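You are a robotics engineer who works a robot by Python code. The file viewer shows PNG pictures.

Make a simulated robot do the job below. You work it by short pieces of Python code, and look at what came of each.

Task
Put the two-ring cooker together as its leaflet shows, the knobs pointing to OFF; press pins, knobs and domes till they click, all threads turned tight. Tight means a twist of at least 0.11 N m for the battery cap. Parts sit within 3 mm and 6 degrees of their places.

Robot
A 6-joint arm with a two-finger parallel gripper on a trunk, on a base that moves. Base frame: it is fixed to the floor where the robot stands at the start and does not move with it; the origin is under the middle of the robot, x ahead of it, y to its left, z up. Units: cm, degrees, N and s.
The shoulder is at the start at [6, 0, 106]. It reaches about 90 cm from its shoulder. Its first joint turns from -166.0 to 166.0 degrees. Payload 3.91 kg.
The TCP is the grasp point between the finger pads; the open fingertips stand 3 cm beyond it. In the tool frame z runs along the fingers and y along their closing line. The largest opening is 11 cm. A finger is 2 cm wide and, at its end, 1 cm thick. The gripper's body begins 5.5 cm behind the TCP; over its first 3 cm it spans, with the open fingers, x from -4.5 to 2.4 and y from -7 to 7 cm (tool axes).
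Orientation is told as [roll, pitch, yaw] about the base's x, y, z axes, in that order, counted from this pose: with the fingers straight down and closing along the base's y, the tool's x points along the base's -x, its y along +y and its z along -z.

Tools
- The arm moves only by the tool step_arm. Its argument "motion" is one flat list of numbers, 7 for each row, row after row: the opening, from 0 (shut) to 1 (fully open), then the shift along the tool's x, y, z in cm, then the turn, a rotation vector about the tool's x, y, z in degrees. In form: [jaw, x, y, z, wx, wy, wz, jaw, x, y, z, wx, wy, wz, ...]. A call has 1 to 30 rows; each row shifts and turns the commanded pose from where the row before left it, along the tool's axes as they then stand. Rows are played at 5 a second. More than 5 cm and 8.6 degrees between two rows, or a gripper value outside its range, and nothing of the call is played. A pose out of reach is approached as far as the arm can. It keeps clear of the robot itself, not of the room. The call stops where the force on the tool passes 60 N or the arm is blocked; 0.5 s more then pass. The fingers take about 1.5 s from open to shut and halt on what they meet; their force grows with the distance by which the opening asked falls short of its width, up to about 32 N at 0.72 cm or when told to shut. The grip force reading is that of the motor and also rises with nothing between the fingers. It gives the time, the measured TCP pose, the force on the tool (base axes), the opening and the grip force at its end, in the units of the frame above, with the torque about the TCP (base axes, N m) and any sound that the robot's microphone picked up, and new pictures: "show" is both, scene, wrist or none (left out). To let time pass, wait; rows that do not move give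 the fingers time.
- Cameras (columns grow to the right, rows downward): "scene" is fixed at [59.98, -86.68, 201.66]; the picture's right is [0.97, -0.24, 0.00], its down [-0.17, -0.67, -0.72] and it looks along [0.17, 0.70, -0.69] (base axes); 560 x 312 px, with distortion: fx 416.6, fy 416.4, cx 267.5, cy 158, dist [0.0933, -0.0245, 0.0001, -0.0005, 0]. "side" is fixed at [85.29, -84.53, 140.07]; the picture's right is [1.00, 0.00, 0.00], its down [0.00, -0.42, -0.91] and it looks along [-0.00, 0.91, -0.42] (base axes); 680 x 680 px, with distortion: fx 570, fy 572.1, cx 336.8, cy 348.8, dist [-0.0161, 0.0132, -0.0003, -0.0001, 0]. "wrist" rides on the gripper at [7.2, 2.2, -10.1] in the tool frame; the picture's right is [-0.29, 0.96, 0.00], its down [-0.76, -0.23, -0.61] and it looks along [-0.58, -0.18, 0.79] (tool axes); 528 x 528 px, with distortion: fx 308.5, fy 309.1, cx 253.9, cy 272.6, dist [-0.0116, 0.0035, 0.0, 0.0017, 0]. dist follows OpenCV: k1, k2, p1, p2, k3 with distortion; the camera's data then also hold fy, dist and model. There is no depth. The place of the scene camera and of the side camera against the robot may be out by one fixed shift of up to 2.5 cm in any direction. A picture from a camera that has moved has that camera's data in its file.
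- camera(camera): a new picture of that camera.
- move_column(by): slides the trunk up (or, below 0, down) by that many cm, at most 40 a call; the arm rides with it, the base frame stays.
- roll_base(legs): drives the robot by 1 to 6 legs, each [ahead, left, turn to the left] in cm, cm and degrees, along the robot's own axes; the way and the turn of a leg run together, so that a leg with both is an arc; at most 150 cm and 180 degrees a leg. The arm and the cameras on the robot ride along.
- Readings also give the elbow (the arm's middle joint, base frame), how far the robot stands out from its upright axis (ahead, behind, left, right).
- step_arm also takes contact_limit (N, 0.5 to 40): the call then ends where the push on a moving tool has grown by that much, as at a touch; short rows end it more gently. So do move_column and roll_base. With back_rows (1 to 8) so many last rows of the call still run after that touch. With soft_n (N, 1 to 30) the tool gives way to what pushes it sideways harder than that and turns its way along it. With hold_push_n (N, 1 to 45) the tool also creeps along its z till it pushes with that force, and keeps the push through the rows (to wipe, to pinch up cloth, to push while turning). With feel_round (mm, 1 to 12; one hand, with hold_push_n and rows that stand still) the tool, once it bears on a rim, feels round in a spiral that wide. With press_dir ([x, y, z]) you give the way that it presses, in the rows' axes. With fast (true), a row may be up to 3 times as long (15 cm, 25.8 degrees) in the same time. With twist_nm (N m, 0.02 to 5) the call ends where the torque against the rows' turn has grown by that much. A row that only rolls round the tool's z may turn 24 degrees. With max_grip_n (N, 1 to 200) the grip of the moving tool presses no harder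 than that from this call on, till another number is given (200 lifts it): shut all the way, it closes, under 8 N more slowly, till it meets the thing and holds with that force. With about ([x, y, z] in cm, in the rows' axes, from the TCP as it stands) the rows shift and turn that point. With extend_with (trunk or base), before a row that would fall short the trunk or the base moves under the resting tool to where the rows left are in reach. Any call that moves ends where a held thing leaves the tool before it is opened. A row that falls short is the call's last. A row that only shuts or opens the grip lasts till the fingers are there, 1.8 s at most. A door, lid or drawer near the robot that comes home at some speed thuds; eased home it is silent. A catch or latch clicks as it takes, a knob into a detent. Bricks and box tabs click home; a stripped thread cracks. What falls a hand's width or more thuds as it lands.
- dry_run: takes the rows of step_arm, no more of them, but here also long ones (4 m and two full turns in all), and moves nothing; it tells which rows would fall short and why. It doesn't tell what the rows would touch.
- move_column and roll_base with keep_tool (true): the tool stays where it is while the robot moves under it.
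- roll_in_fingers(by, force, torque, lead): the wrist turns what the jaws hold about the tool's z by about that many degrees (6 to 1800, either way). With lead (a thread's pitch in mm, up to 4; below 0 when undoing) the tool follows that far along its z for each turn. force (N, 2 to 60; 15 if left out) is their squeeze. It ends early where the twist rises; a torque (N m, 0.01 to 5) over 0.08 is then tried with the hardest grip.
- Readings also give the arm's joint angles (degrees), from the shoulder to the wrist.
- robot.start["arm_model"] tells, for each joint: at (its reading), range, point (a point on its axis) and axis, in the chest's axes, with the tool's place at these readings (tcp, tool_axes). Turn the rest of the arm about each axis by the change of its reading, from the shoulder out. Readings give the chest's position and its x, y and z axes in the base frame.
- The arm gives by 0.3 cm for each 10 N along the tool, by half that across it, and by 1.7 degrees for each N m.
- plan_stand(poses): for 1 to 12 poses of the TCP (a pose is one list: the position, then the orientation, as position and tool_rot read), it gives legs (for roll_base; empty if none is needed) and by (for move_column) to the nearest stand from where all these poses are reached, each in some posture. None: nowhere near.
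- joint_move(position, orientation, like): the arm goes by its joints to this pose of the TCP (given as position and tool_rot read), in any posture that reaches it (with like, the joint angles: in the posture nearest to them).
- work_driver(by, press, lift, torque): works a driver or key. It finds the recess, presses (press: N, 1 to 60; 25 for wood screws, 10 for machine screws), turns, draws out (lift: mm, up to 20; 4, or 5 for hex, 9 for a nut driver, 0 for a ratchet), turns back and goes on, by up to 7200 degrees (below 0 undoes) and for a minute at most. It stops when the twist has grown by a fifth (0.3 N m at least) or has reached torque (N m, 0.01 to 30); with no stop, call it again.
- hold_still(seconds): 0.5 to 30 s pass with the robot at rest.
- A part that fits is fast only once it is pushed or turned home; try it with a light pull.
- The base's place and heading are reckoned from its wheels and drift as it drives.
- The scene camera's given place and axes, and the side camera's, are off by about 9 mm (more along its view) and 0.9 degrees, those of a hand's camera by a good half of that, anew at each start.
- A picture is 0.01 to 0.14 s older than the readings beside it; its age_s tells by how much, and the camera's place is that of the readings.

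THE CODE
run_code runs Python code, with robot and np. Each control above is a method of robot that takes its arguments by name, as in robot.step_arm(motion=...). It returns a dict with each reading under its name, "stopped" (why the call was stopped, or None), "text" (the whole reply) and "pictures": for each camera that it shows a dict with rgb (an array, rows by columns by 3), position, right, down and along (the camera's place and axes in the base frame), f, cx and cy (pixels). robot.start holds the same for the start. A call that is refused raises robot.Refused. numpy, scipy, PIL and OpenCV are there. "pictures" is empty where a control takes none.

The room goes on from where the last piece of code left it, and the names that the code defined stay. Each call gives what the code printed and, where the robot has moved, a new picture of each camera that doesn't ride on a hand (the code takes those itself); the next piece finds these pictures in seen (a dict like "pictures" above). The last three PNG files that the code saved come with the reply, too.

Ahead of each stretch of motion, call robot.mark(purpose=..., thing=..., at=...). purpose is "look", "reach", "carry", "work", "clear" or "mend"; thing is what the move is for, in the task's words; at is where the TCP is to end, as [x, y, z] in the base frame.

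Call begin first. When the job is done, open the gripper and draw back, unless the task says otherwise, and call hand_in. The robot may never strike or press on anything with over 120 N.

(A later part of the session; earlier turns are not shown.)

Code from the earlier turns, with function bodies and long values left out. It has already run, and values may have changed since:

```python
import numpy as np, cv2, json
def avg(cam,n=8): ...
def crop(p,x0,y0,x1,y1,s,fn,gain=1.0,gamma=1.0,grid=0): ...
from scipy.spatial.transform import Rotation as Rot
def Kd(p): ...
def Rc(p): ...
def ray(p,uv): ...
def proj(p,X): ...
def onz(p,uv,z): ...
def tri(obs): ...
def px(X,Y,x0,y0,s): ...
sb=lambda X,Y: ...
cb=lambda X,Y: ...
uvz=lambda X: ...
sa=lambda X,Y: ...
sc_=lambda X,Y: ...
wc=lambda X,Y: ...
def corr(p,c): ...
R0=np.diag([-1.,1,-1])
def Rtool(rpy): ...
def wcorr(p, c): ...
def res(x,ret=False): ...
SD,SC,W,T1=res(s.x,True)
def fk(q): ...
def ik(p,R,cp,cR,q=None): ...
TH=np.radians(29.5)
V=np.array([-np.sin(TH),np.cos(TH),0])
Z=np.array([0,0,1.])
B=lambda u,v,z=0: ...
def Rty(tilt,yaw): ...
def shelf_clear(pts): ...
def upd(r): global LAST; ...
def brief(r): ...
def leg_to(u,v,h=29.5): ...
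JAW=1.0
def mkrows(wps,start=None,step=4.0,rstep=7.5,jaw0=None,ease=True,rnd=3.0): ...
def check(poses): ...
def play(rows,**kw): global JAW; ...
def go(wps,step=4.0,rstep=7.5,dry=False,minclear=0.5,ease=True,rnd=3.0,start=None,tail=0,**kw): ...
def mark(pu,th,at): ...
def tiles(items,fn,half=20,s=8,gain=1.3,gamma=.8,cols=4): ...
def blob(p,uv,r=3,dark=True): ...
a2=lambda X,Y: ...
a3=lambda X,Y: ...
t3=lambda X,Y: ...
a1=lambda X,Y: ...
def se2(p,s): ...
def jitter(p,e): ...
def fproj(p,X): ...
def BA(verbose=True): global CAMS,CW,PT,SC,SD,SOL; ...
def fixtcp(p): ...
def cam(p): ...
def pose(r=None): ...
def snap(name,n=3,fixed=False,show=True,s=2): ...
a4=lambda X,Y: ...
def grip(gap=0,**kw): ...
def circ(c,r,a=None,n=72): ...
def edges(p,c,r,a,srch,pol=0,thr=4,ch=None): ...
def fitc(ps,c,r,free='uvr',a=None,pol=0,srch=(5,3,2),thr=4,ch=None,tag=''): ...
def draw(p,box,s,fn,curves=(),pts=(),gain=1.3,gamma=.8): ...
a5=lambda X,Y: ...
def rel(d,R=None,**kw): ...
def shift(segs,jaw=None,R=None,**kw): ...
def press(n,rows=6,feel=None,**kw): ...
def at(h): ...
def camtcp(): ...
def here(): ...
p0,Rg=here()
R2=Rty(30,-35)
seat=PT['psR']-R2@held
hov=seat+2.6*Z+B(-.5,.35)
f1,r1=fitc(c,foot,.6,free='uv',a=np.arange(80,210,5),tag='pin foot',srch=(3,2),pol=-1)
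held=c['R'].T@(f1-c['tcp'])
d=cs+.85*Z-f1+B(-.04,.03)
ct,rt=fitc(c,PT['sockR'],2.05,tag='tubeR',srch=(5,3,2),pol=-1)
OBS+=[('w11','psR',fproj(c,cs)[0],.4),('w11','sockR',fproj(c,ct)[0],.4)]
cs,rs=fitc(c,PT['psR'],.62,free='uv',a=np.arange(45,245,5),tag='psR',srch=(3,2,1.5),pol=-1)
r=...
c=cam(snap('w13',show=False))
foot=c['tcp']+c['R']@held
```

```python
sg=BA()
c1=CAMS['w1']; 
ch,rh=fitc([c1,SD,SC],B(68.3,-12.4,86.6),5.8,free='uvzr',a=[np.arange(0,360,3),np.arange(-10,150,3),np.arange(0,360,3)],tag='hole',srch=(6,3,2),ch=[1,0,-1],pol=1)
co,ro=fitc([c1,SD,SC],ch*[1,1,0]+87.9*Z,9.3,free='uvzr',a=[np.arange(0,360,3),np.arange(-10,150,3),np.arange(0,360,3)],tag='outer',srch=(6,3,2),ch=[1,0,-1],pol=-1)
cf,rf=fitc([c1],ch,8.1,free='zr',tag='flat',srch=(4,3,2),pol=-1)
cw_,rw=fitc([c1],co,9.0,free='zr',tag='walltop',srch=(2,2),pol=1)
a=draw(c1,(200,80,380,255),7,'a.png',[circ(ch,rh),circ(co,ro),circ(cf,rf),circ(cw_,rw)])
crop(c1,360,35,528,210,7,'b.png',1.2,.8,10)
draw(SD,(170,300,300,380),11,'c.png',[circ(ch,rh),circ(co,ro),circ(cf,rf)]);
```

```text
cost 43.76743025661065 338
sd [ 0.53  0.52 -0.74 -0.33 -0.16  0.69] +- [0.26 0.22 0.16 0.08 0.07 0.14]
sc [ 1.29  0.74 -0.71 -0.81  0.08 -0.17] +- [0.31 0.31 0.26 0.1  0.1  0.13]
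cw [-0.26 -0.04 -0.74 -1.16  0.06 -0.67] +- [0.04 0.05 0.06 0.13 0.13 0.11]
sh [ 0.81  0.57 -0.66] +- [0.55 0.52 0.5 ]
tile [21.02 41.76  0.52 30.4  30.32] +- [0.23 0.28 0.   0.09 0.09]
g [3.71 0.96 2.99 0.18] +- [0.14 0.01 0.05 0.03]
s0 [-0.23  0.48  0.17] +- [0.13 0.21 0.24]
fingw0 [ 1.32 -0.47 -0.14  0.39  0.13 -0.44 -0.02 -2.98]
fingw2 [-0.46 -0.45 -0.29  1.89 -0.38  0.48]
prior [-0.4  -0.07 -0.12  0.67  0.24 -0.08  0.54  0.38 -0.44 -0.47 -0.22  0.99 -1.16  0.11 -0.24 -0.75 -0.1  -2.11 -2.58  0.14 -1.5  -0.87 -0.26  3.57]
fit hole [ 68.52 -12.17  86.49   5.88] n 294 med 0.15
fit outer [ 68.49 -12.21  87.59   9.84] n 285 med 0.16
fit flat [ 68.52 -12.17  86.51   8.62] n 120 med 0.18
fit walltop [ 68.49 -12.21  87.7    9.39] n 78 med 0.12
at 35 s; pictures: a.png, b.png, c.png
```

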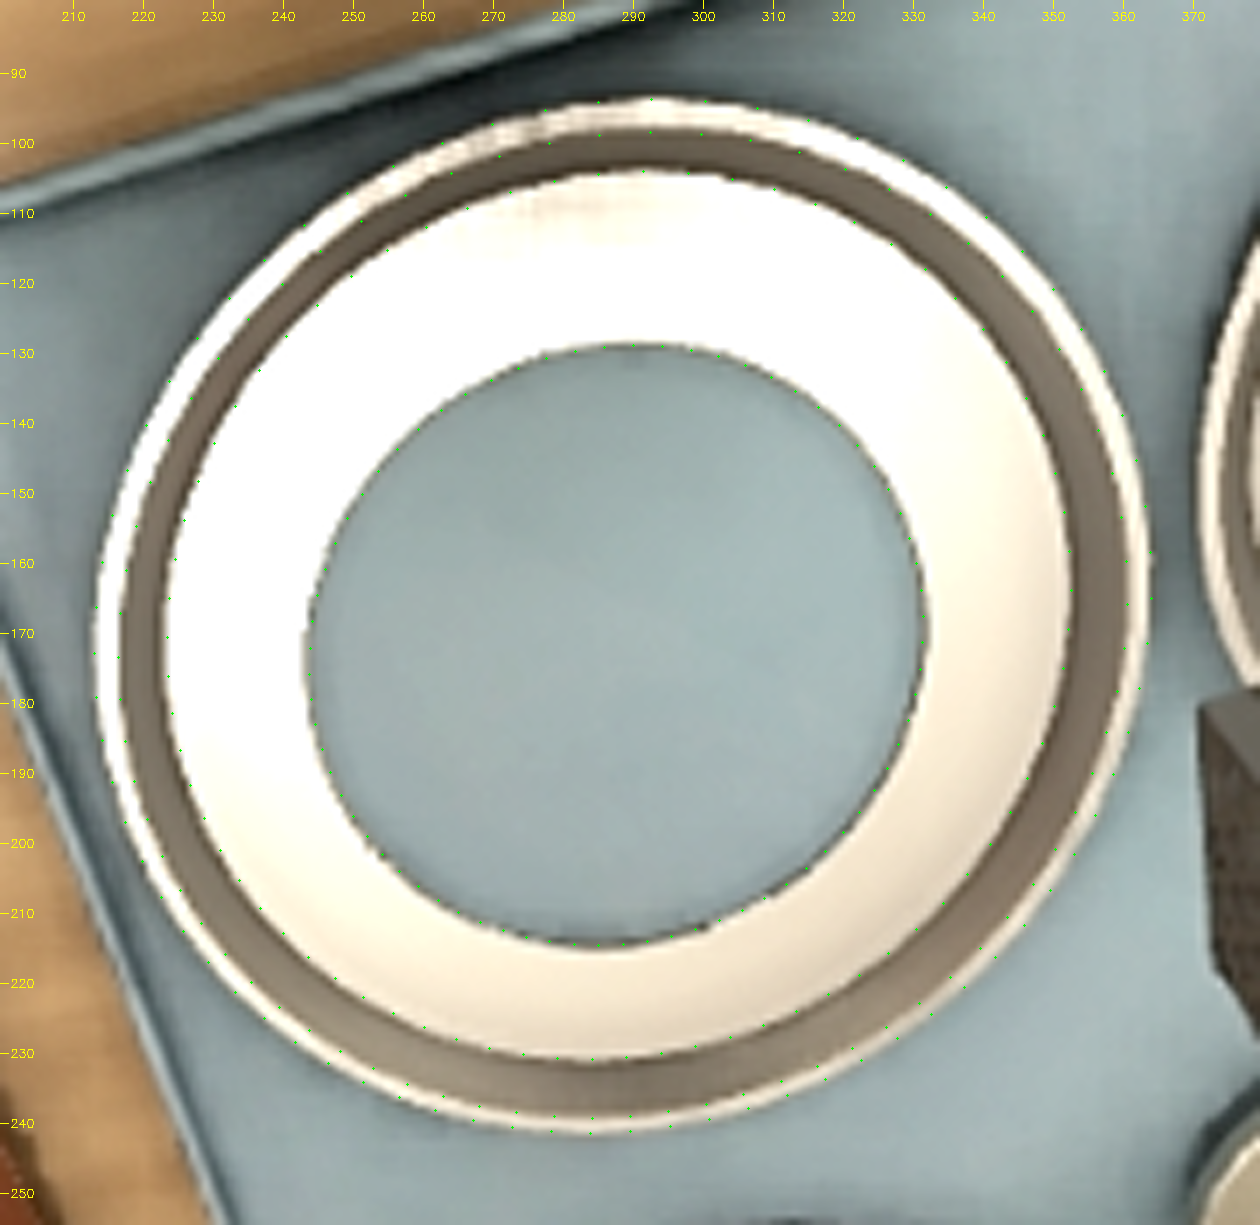

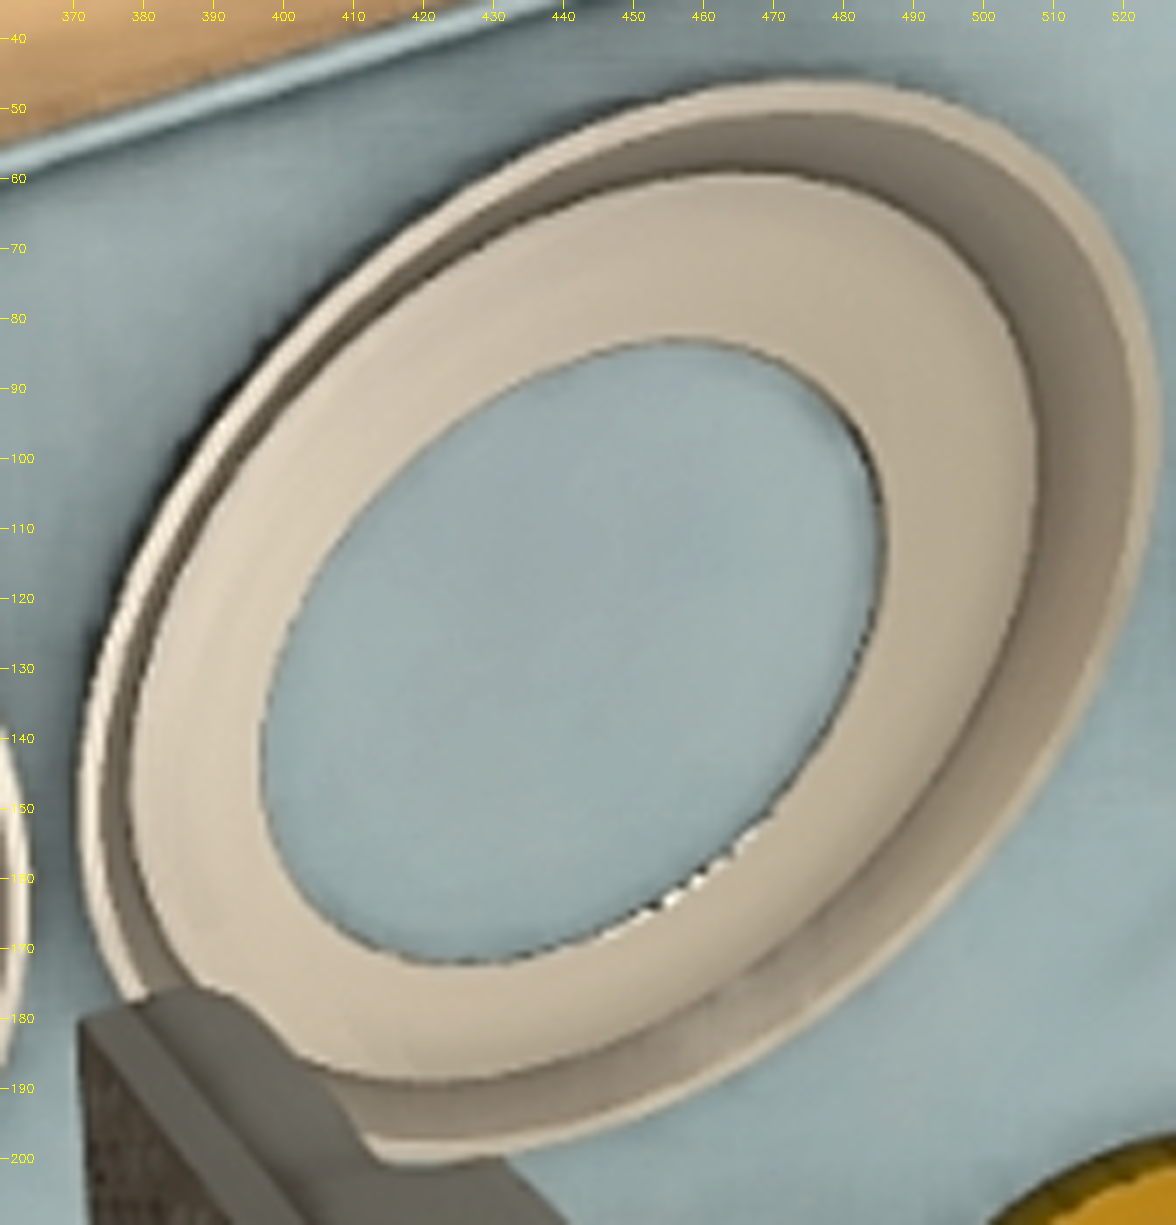

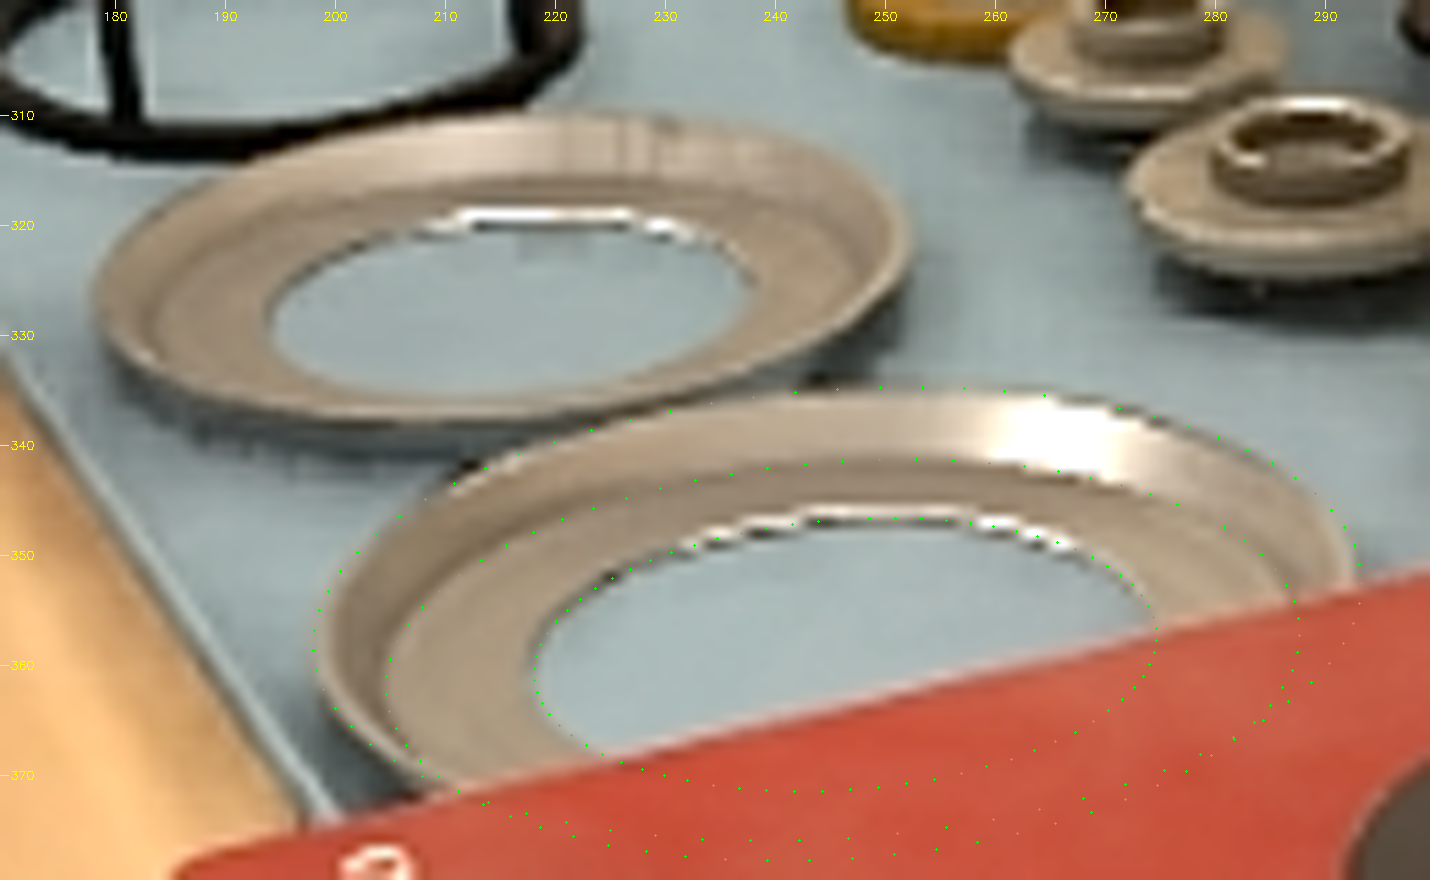

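```python
def Rg3(yaw,roll=0,tilt=0):
    return Rot.from_euler('z',np.degrees(TH)+yaw,degrees=True).as_matrix()@Rot.from_euler('x',roll,degrees=True).as_matrix()@Rot.from_euler('y',-tilt,degrees=True).as_matrix()@R0
rad=lambda a:B(np.cos(np.radians(a)),np.sin(np.radians(a)))
TB=(ch+co)/2*[1,1,0]; al=130
R1=Rg3(al-90,-33); tip=TB+9.26*rad(al)+87.15*Z; g=tip-3*R1[:,2]; print(uvz(g),uvz(R1[:,2]),uvz(R1[:,1]))
p,R=here()
wps=[(p+3.6*Z+B(-.4,.3),R,2.5),(B(70,-50,103.5),Rg3(-22,-6,20)),(B(64,-24,102.5),Rg3(12,-24,5)),(g-7*R1[:,2],R1,2.0),(g-3*R1[:,2],R1,1.7)]
rows=go(wps,dry=True); print(robot.dry_run(motion=[float(a) for r_ in rows for a in r_])['text'])
mark('clear','pin',p+3.6*Z); grip(2.5)
mark('reach','drip tray',g); go(wps,rnd=2.5)
c=cam(snap('w14',fixed=True,s=3))
crop(c['side'],140,270,300,380,8,'b.png',1.3,.8,10);
```

```text
[61.5  -3.85 89.67] [ 0.35 -0.42 -0.84] [-0.54  0.64 -0.54]
rows 20 shelf 10.2 ikerr 0.00 minq3 57 q [-41.59  36.38 103.68 -44.52  51.03  34.38]
every row is in reach
t 36.1 uvz [ 76.61 -64.67  98.18] rot [0.3, -31.7, -5.4] F [-0.8, -0.7, 0.3] T [0.0, -0.01, -0.01] gap 2.57 gf 0.0 stop None chestz 105.96
   > mean force: [-0.95, -0.23, -0.65]
   > joints allow a turn about the tool's z of: [180.0, -160.0]
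rows 20 shelf 10.3 ikerr 0.00 minq3 57 q [-41.59  36.38 103.7  -44.54  51.02  34.4 ]
t 41.1 uvz [60.55 -2.48 92.36] rot [-32.7, 0.0, 69.5] F [0.5, -0.1, 1.0] T [0.0, 0.02, 0.01] gap 1.72 gf 0.2 stop None chestz 106.06
   > joints allow a turn about the tool's z of: [130.0, -200.0]
   miss [0.09 0.04 0.14] [ 0.09  0.21 -0.04]
at 41 s; pictures: scene, side, w.png, b.png
```

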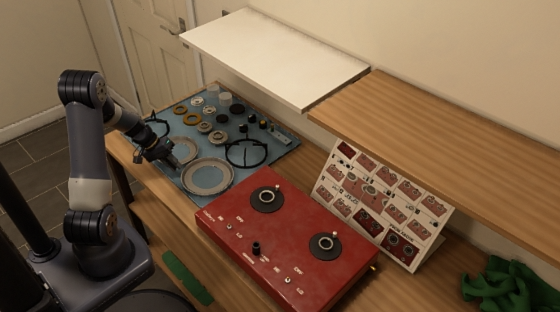

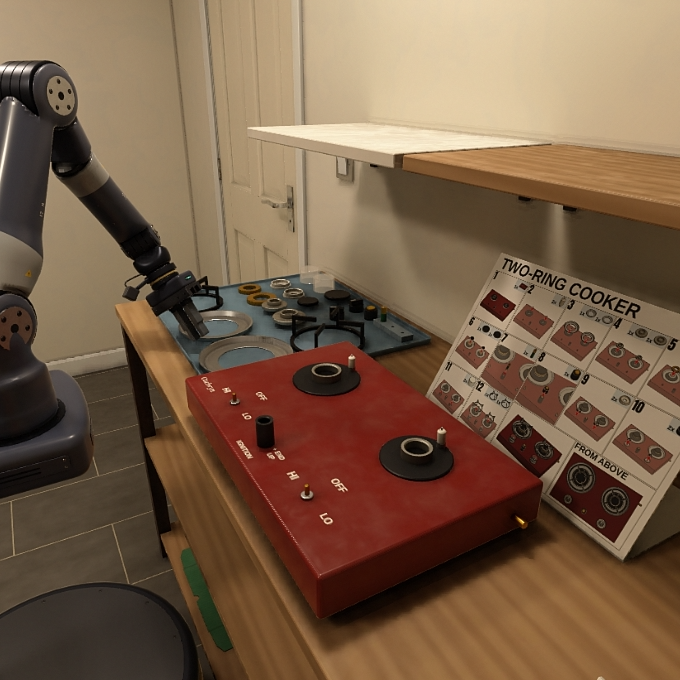

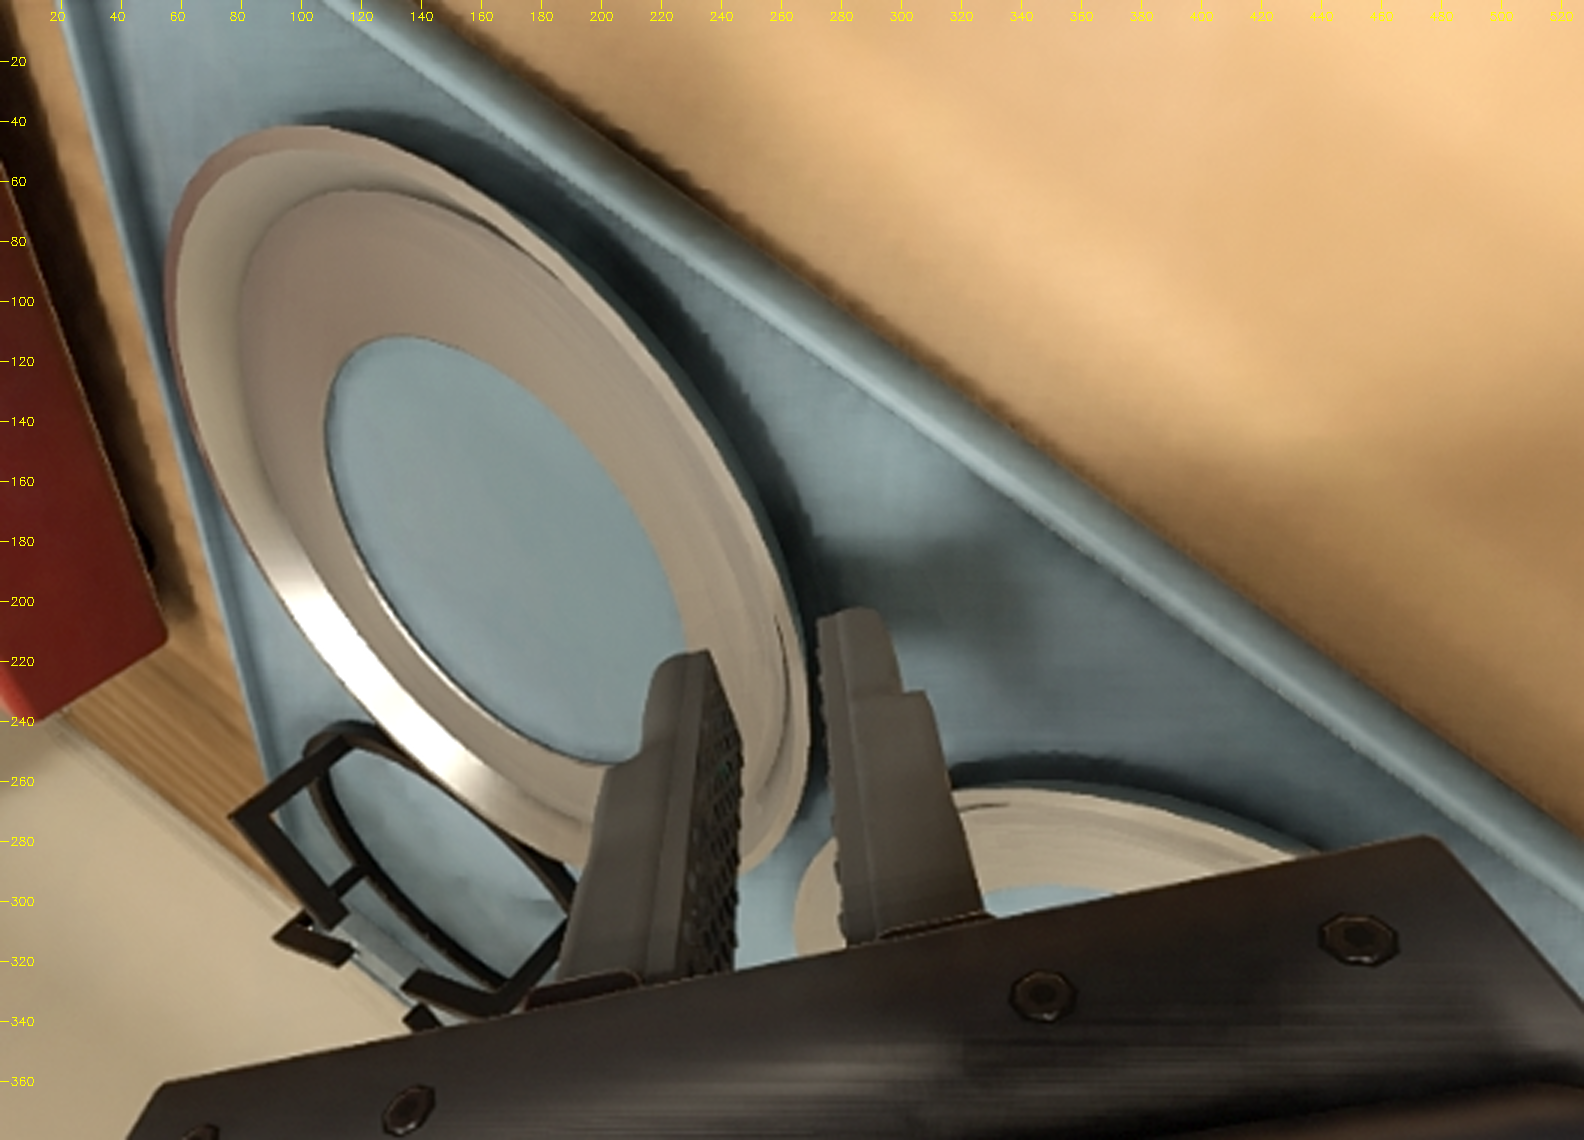

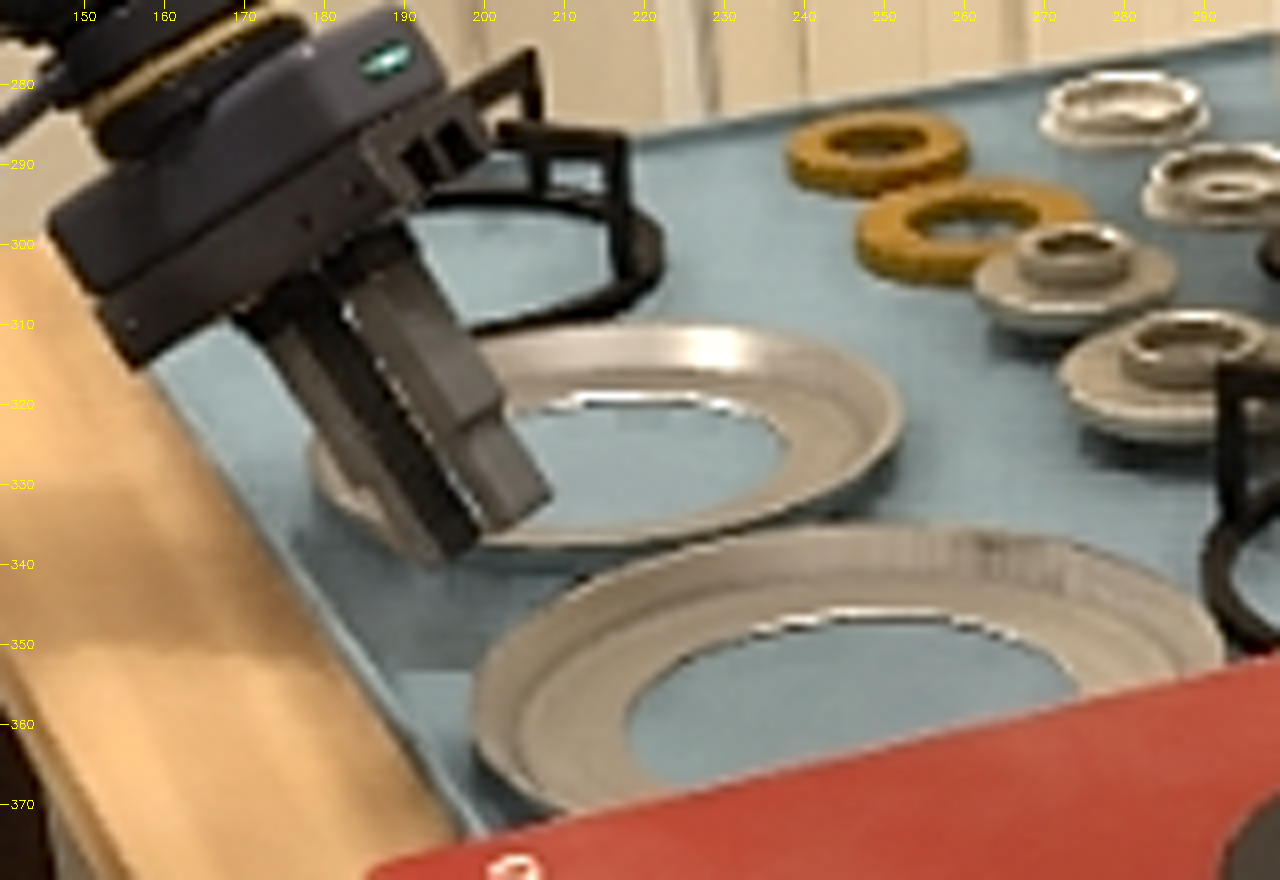

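```python
c1=CAMS['w1']; A=np.arange(0,360,3.); A2=np.r_[np.arange(150,360,3.),np.arange(0,20,3.)]
ch,rh=fitc([c1,c],ch,rh,free='uvzr',a=[A,A2],tag='hole',srch=(4,3,2),ch=[1,0,-1],pol=1)
co,ro=fitc([c1,c],co,ro,free='uvzr',a=[A,np.r_[A2,np.arange(100,150,3.)]],tag='outer',srch=(4,3,2),ch=[1,0,-1],pol=-1)
cf,rf=fitc([c1,c],cf,rf,free='uvzr',a=[A,np.r_[np.arange(215,360,3.)]],tag='flat',srch=(3,2))
cw_,rw=fitc([c1,c],cw_,rw,free='uvzr',a=[A,np.r_[np.arange(215,360,3.)]],tag='walltop',srch=(2,2))
draw(c,(45,30,300,300),5,'a.png',[circ(ch,rh),circ(co,ro),circ(cf,rf),circ(cw_,rw)],gain=1.1);
crop(c,130,40,290,290,6,'b.png',2.2,.8,10);
```

```text
fit hole [ 68.49 -12.19  86.55   5.88] n 197 med 0.15
fit outer [ 68.5  -12.19  87.65   9.81] n 209 med 0.23
fit flat [ 68.44 -12.21  86.69   8.59] n 154 med 0.15
fit walltop [ 68.47 -12.18  87.67   9.41] n 156 med 0.18
at 41 s; pictures: a.png, b.png
```

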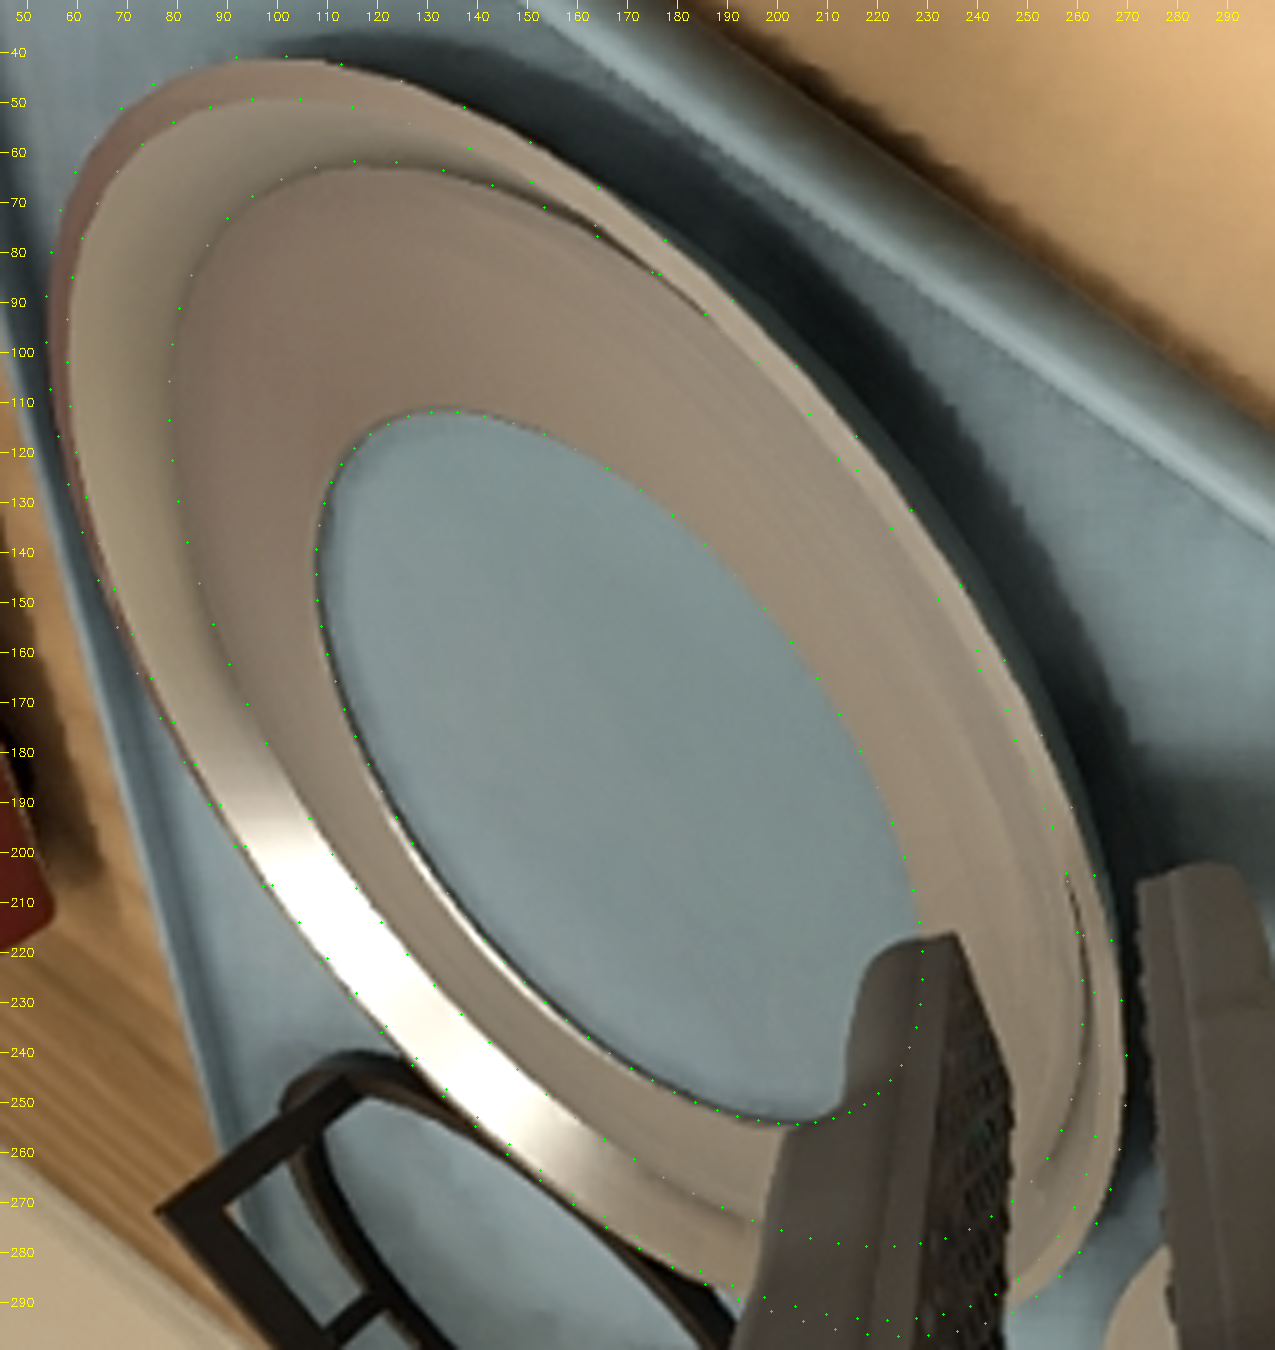

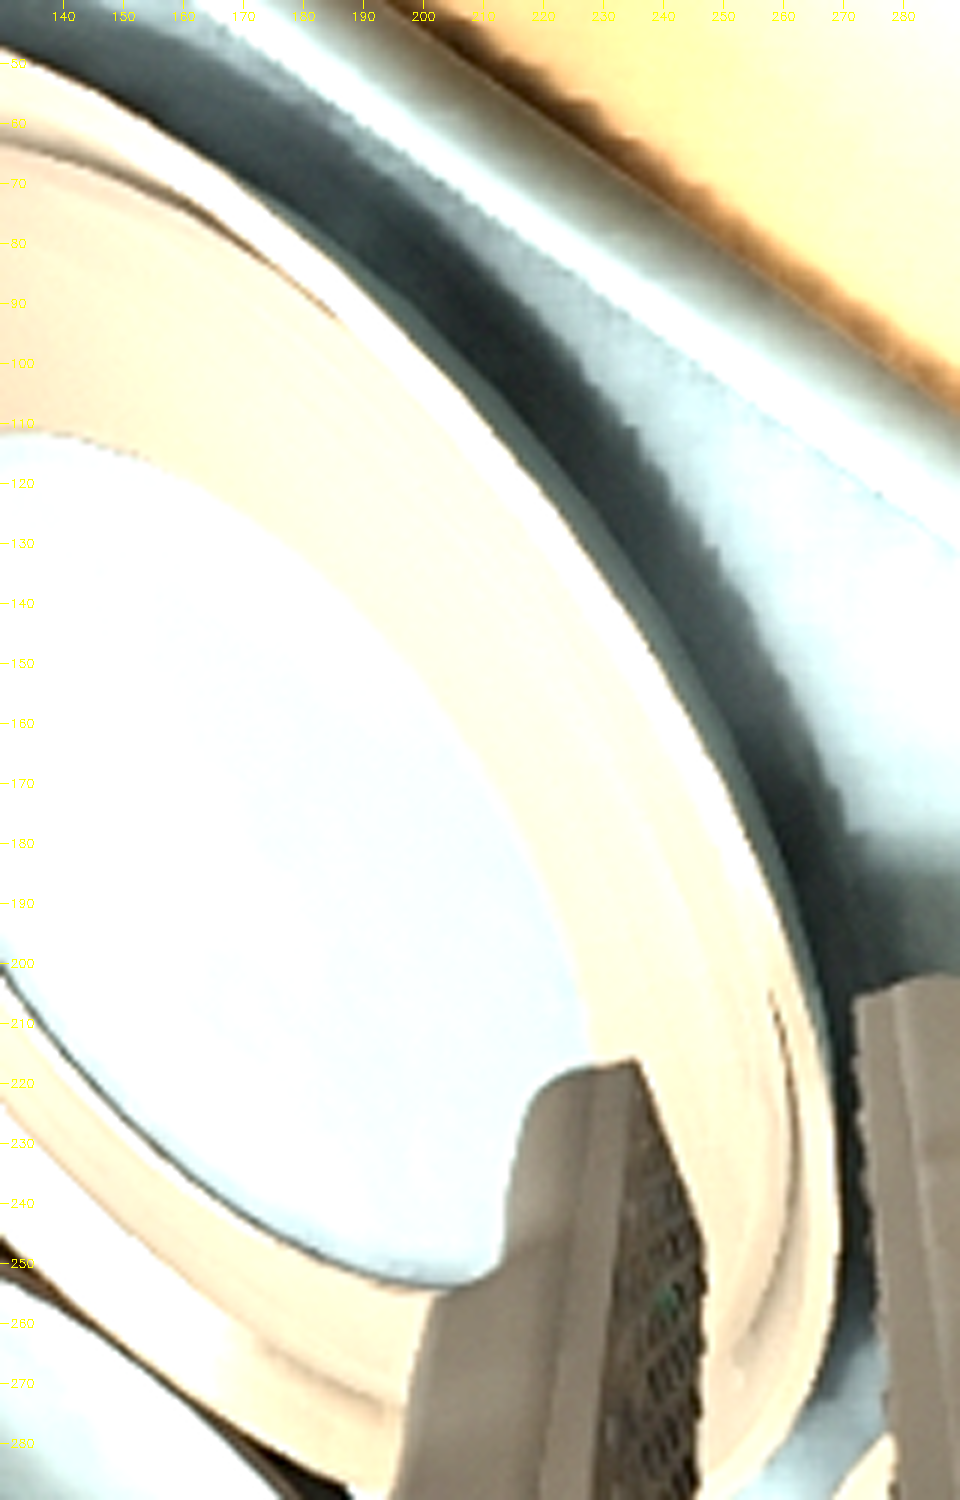

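```python
TB=B(68.49,-12.19); R1=Rg3(al-90,-35); tip=TB+9.26*rad(al)+87.1*Z; g=tip-3*R1[:,2]
go([(g-1.1*R1[:,2],R1,.85)],step=1.0,tail=1)
c=cam(snap('w15',fixed=True,show=False))
co2,_=fitc([c],co,ro,free='uv',a=[np.r_[A2,np.arange(100,150,3.)]],tag='outer',srch=(4,3,2),ch=[1,0,-1],pol=-1)
tl=lambda c,X:c['R'].T@(X-c['tcp'])
print('lip',tl(c,co2*[1,1,0]+9.81*rad(al)+87.45*Z),'inner',tl(c,co2*[1,1,0]+9.4*rad(al)+87.67*Z))
draw(c,(200,170,320,290),9,'a.png',[circ(co2,ro,n=200),circ(co2,9.4,n=200)],[co2+9.6*rad(al)],gain=1.1);
```

```text
rows 4 shelf 27.0 ikerr 0.00 minq3 104 q [-40.88  39.39 104.27 -49.05  49.37  38.73]
t 42.4 uvz [61.07 -3.31 90.45] rot [-35.0, -0.1, 69.5] F [0.1, 0.9, 0.3] T [-0.01, 0.0, 0.0] gap 0.86 gf 0.1 stop None chestz 106.06
   > joints allow a turn about the tool's z of: [130.0, -210.0]
   miss [ 0.06 -0.01  0.  ] [ 0.07 -0.06  0.05]
fit outer [ 68.57 -12.03  87.65   9.81] n 84 med 0.27
lip [-0.1   0.37  3.43] inner [-0.1  -0.09  3.49]
at 42 s; pictures: scene, side, a.png
```

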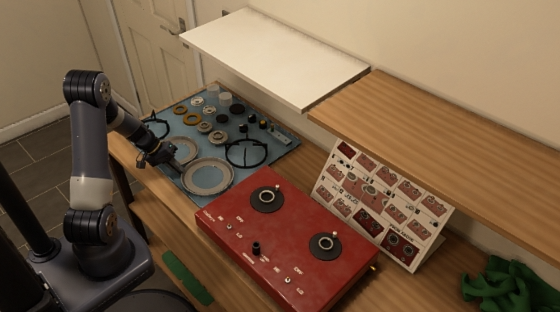

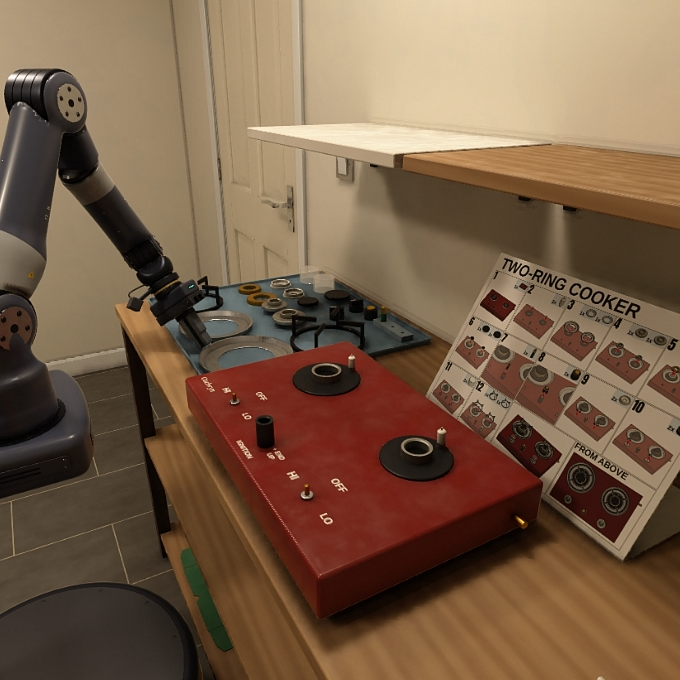

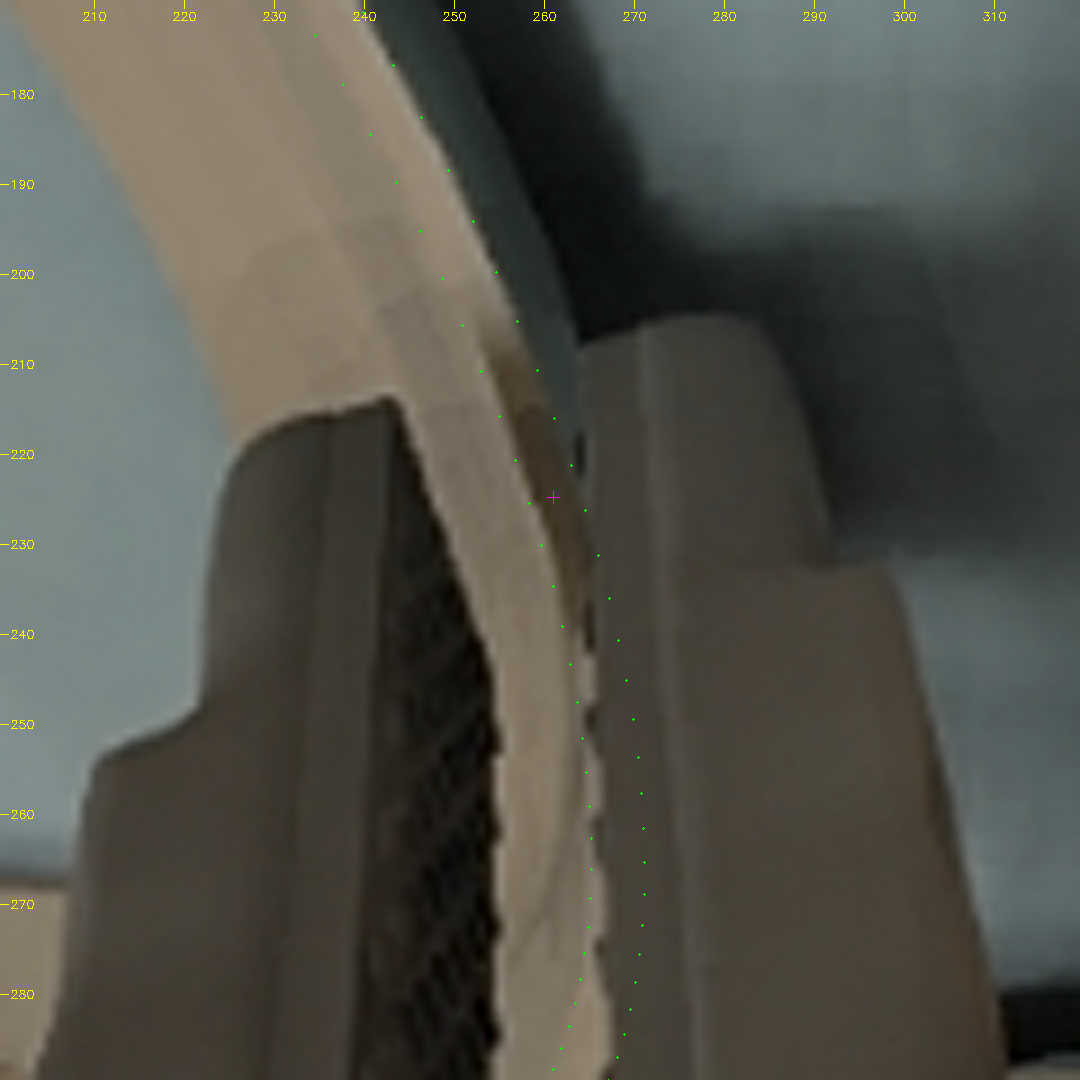

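```python
j=JAW
r=play([[j,-.1,.1,.3,0,0,0]]+[[j,0,0,.25,0,0,0]]*5,contact_limit=4); print('tips',at(np.array([0,0,3.])))
c=cam(snap('w16',show=False))
print('lip',tl(c,co2*[1,1,0]+9.81*rad(al)+87.65*Z),'inner',tl(c,co2*[1,1,0]+9.4*rad(al)+87.67*Z))
draw(c,(200,170,320,290),9,'a.png',[circ(co2,ro,n=200),circ(co2,9.4,n=200)],[co2+9.6*rad(al)],gain=1.1);
```

```text
t 44.0 uvz [61.47 -3.67 89.74] rot [-35.0, -0.1, 69.5] F [0.1, 1.1, 2.2] T [-0.02, -0.05, 0.0] gap 0.89 gf 0.0 stop stopped in row 6: the force on the tool changed by as much as was asked; the commanded pose now lies on the row's line, as far along as the tool got chestz 106.06
   > joints allow a turn about the tool's z of: [130.0, -210.0]
   > stopped in row 6: the force on the tool changed by as much as was asked; the commanded pose now lies on the row's line, as far along as the tool got
tips [62.54 -4.84 87.24]
lip [ 0.06 -0.03  2.47] inner [ 0.06 -0.37  2.68]
at 44 s; pictures: scene, side, a.png
```

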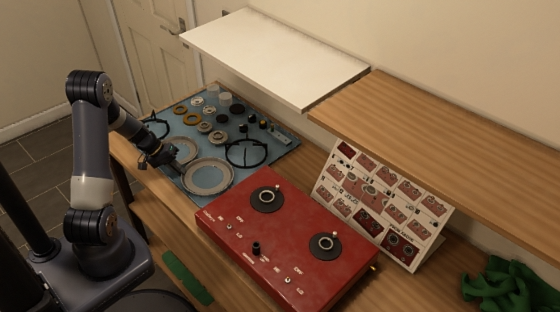

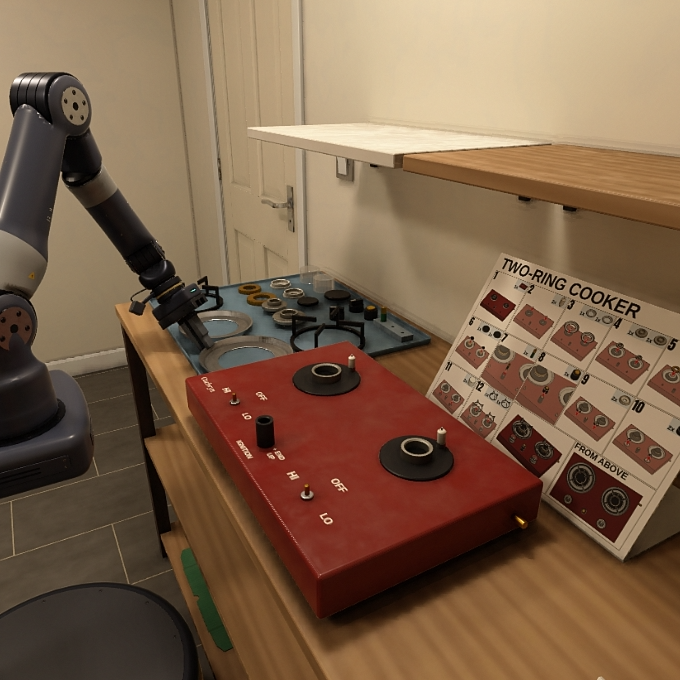

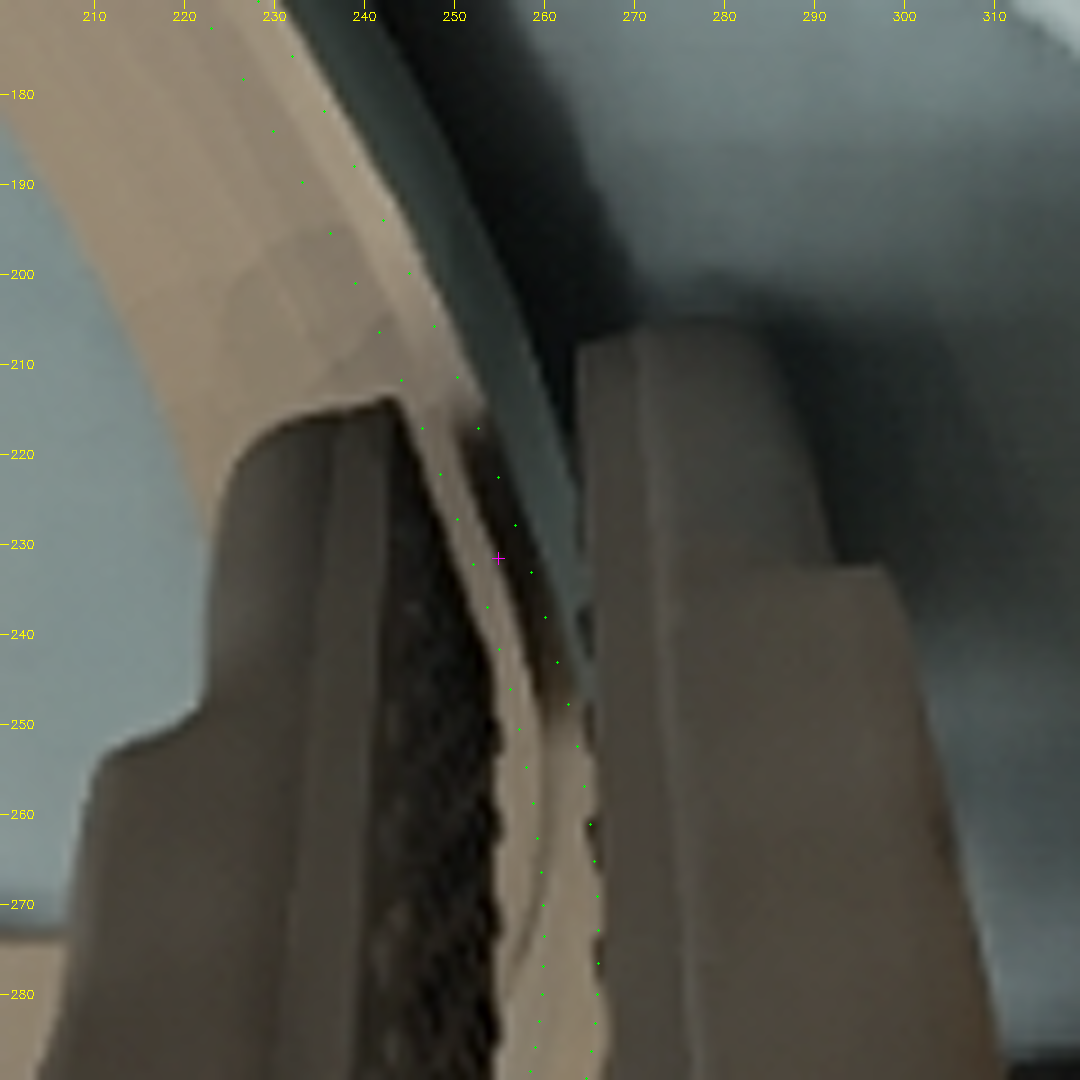

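```python
r=play([[.4/11,0,-.08,0,0,0,0],[.4/11,0,0,.12,0,0,0],[.4/11,0,0,.12,0,0,0],[0,0,0,0,0,0,0]],max_grip_n=200); print('tips',at(np.array([0,0,3.])))
r=grip(0)
cG=cam(snap('w17',fixed=True,show=False))
mark('carry','drip tray',PT['sockL']+9.3*V+3*Z)
shift([(B(0,0,2.0),4)]); print('tips',at(np.array([0,0,3.])))
c=cam(snap('w18',fixed=True,s=3))
crop(c['side'],140,290,310,380,8,'b.png',1.3,.8,10);
```

```text
t 45.8 uvz [61.46 -3.68 89.47] rot [-35.1, -0.1, 69.5] F [2.6, -1.0, 2.1] T [0.03, 0.03, 0.0] gap 0.29 gf 32.3 stop None chestz 106.06
   > joints allow a turn about the tool's z of: [130.0, -210.0]
tips [62.59 -5.04 87.05]
t 46.0 uvz [61.46 -3.68 89.47] rot [-35.1, -0.1, 69.5] F [1.3, -0.1, 1.4] T [0.03, -0.01, -0.01] gap 0.29 gf 32.0 stop None chestz 106.06
   > mean force: [1.18, -0.21, 1.59]
   > joints allow a turn about the tool's z of: [130.0, -210.0]
t 47.2 uvz [61.56 -3.91 91.55] rot [-35.0, 0.1, 69.6] F [-0.8, -0.4, -0.7] T [0.05, 0.09, 0.04] gap 0.29 gf 32.5 stop None chestz 106.06
   > joints allow a turn about the tool's z of: [130.0, -210.0]
tips [62.7  -5.13 89.14]
at 47 s; pictures: scene, side, w.png, b.png
```

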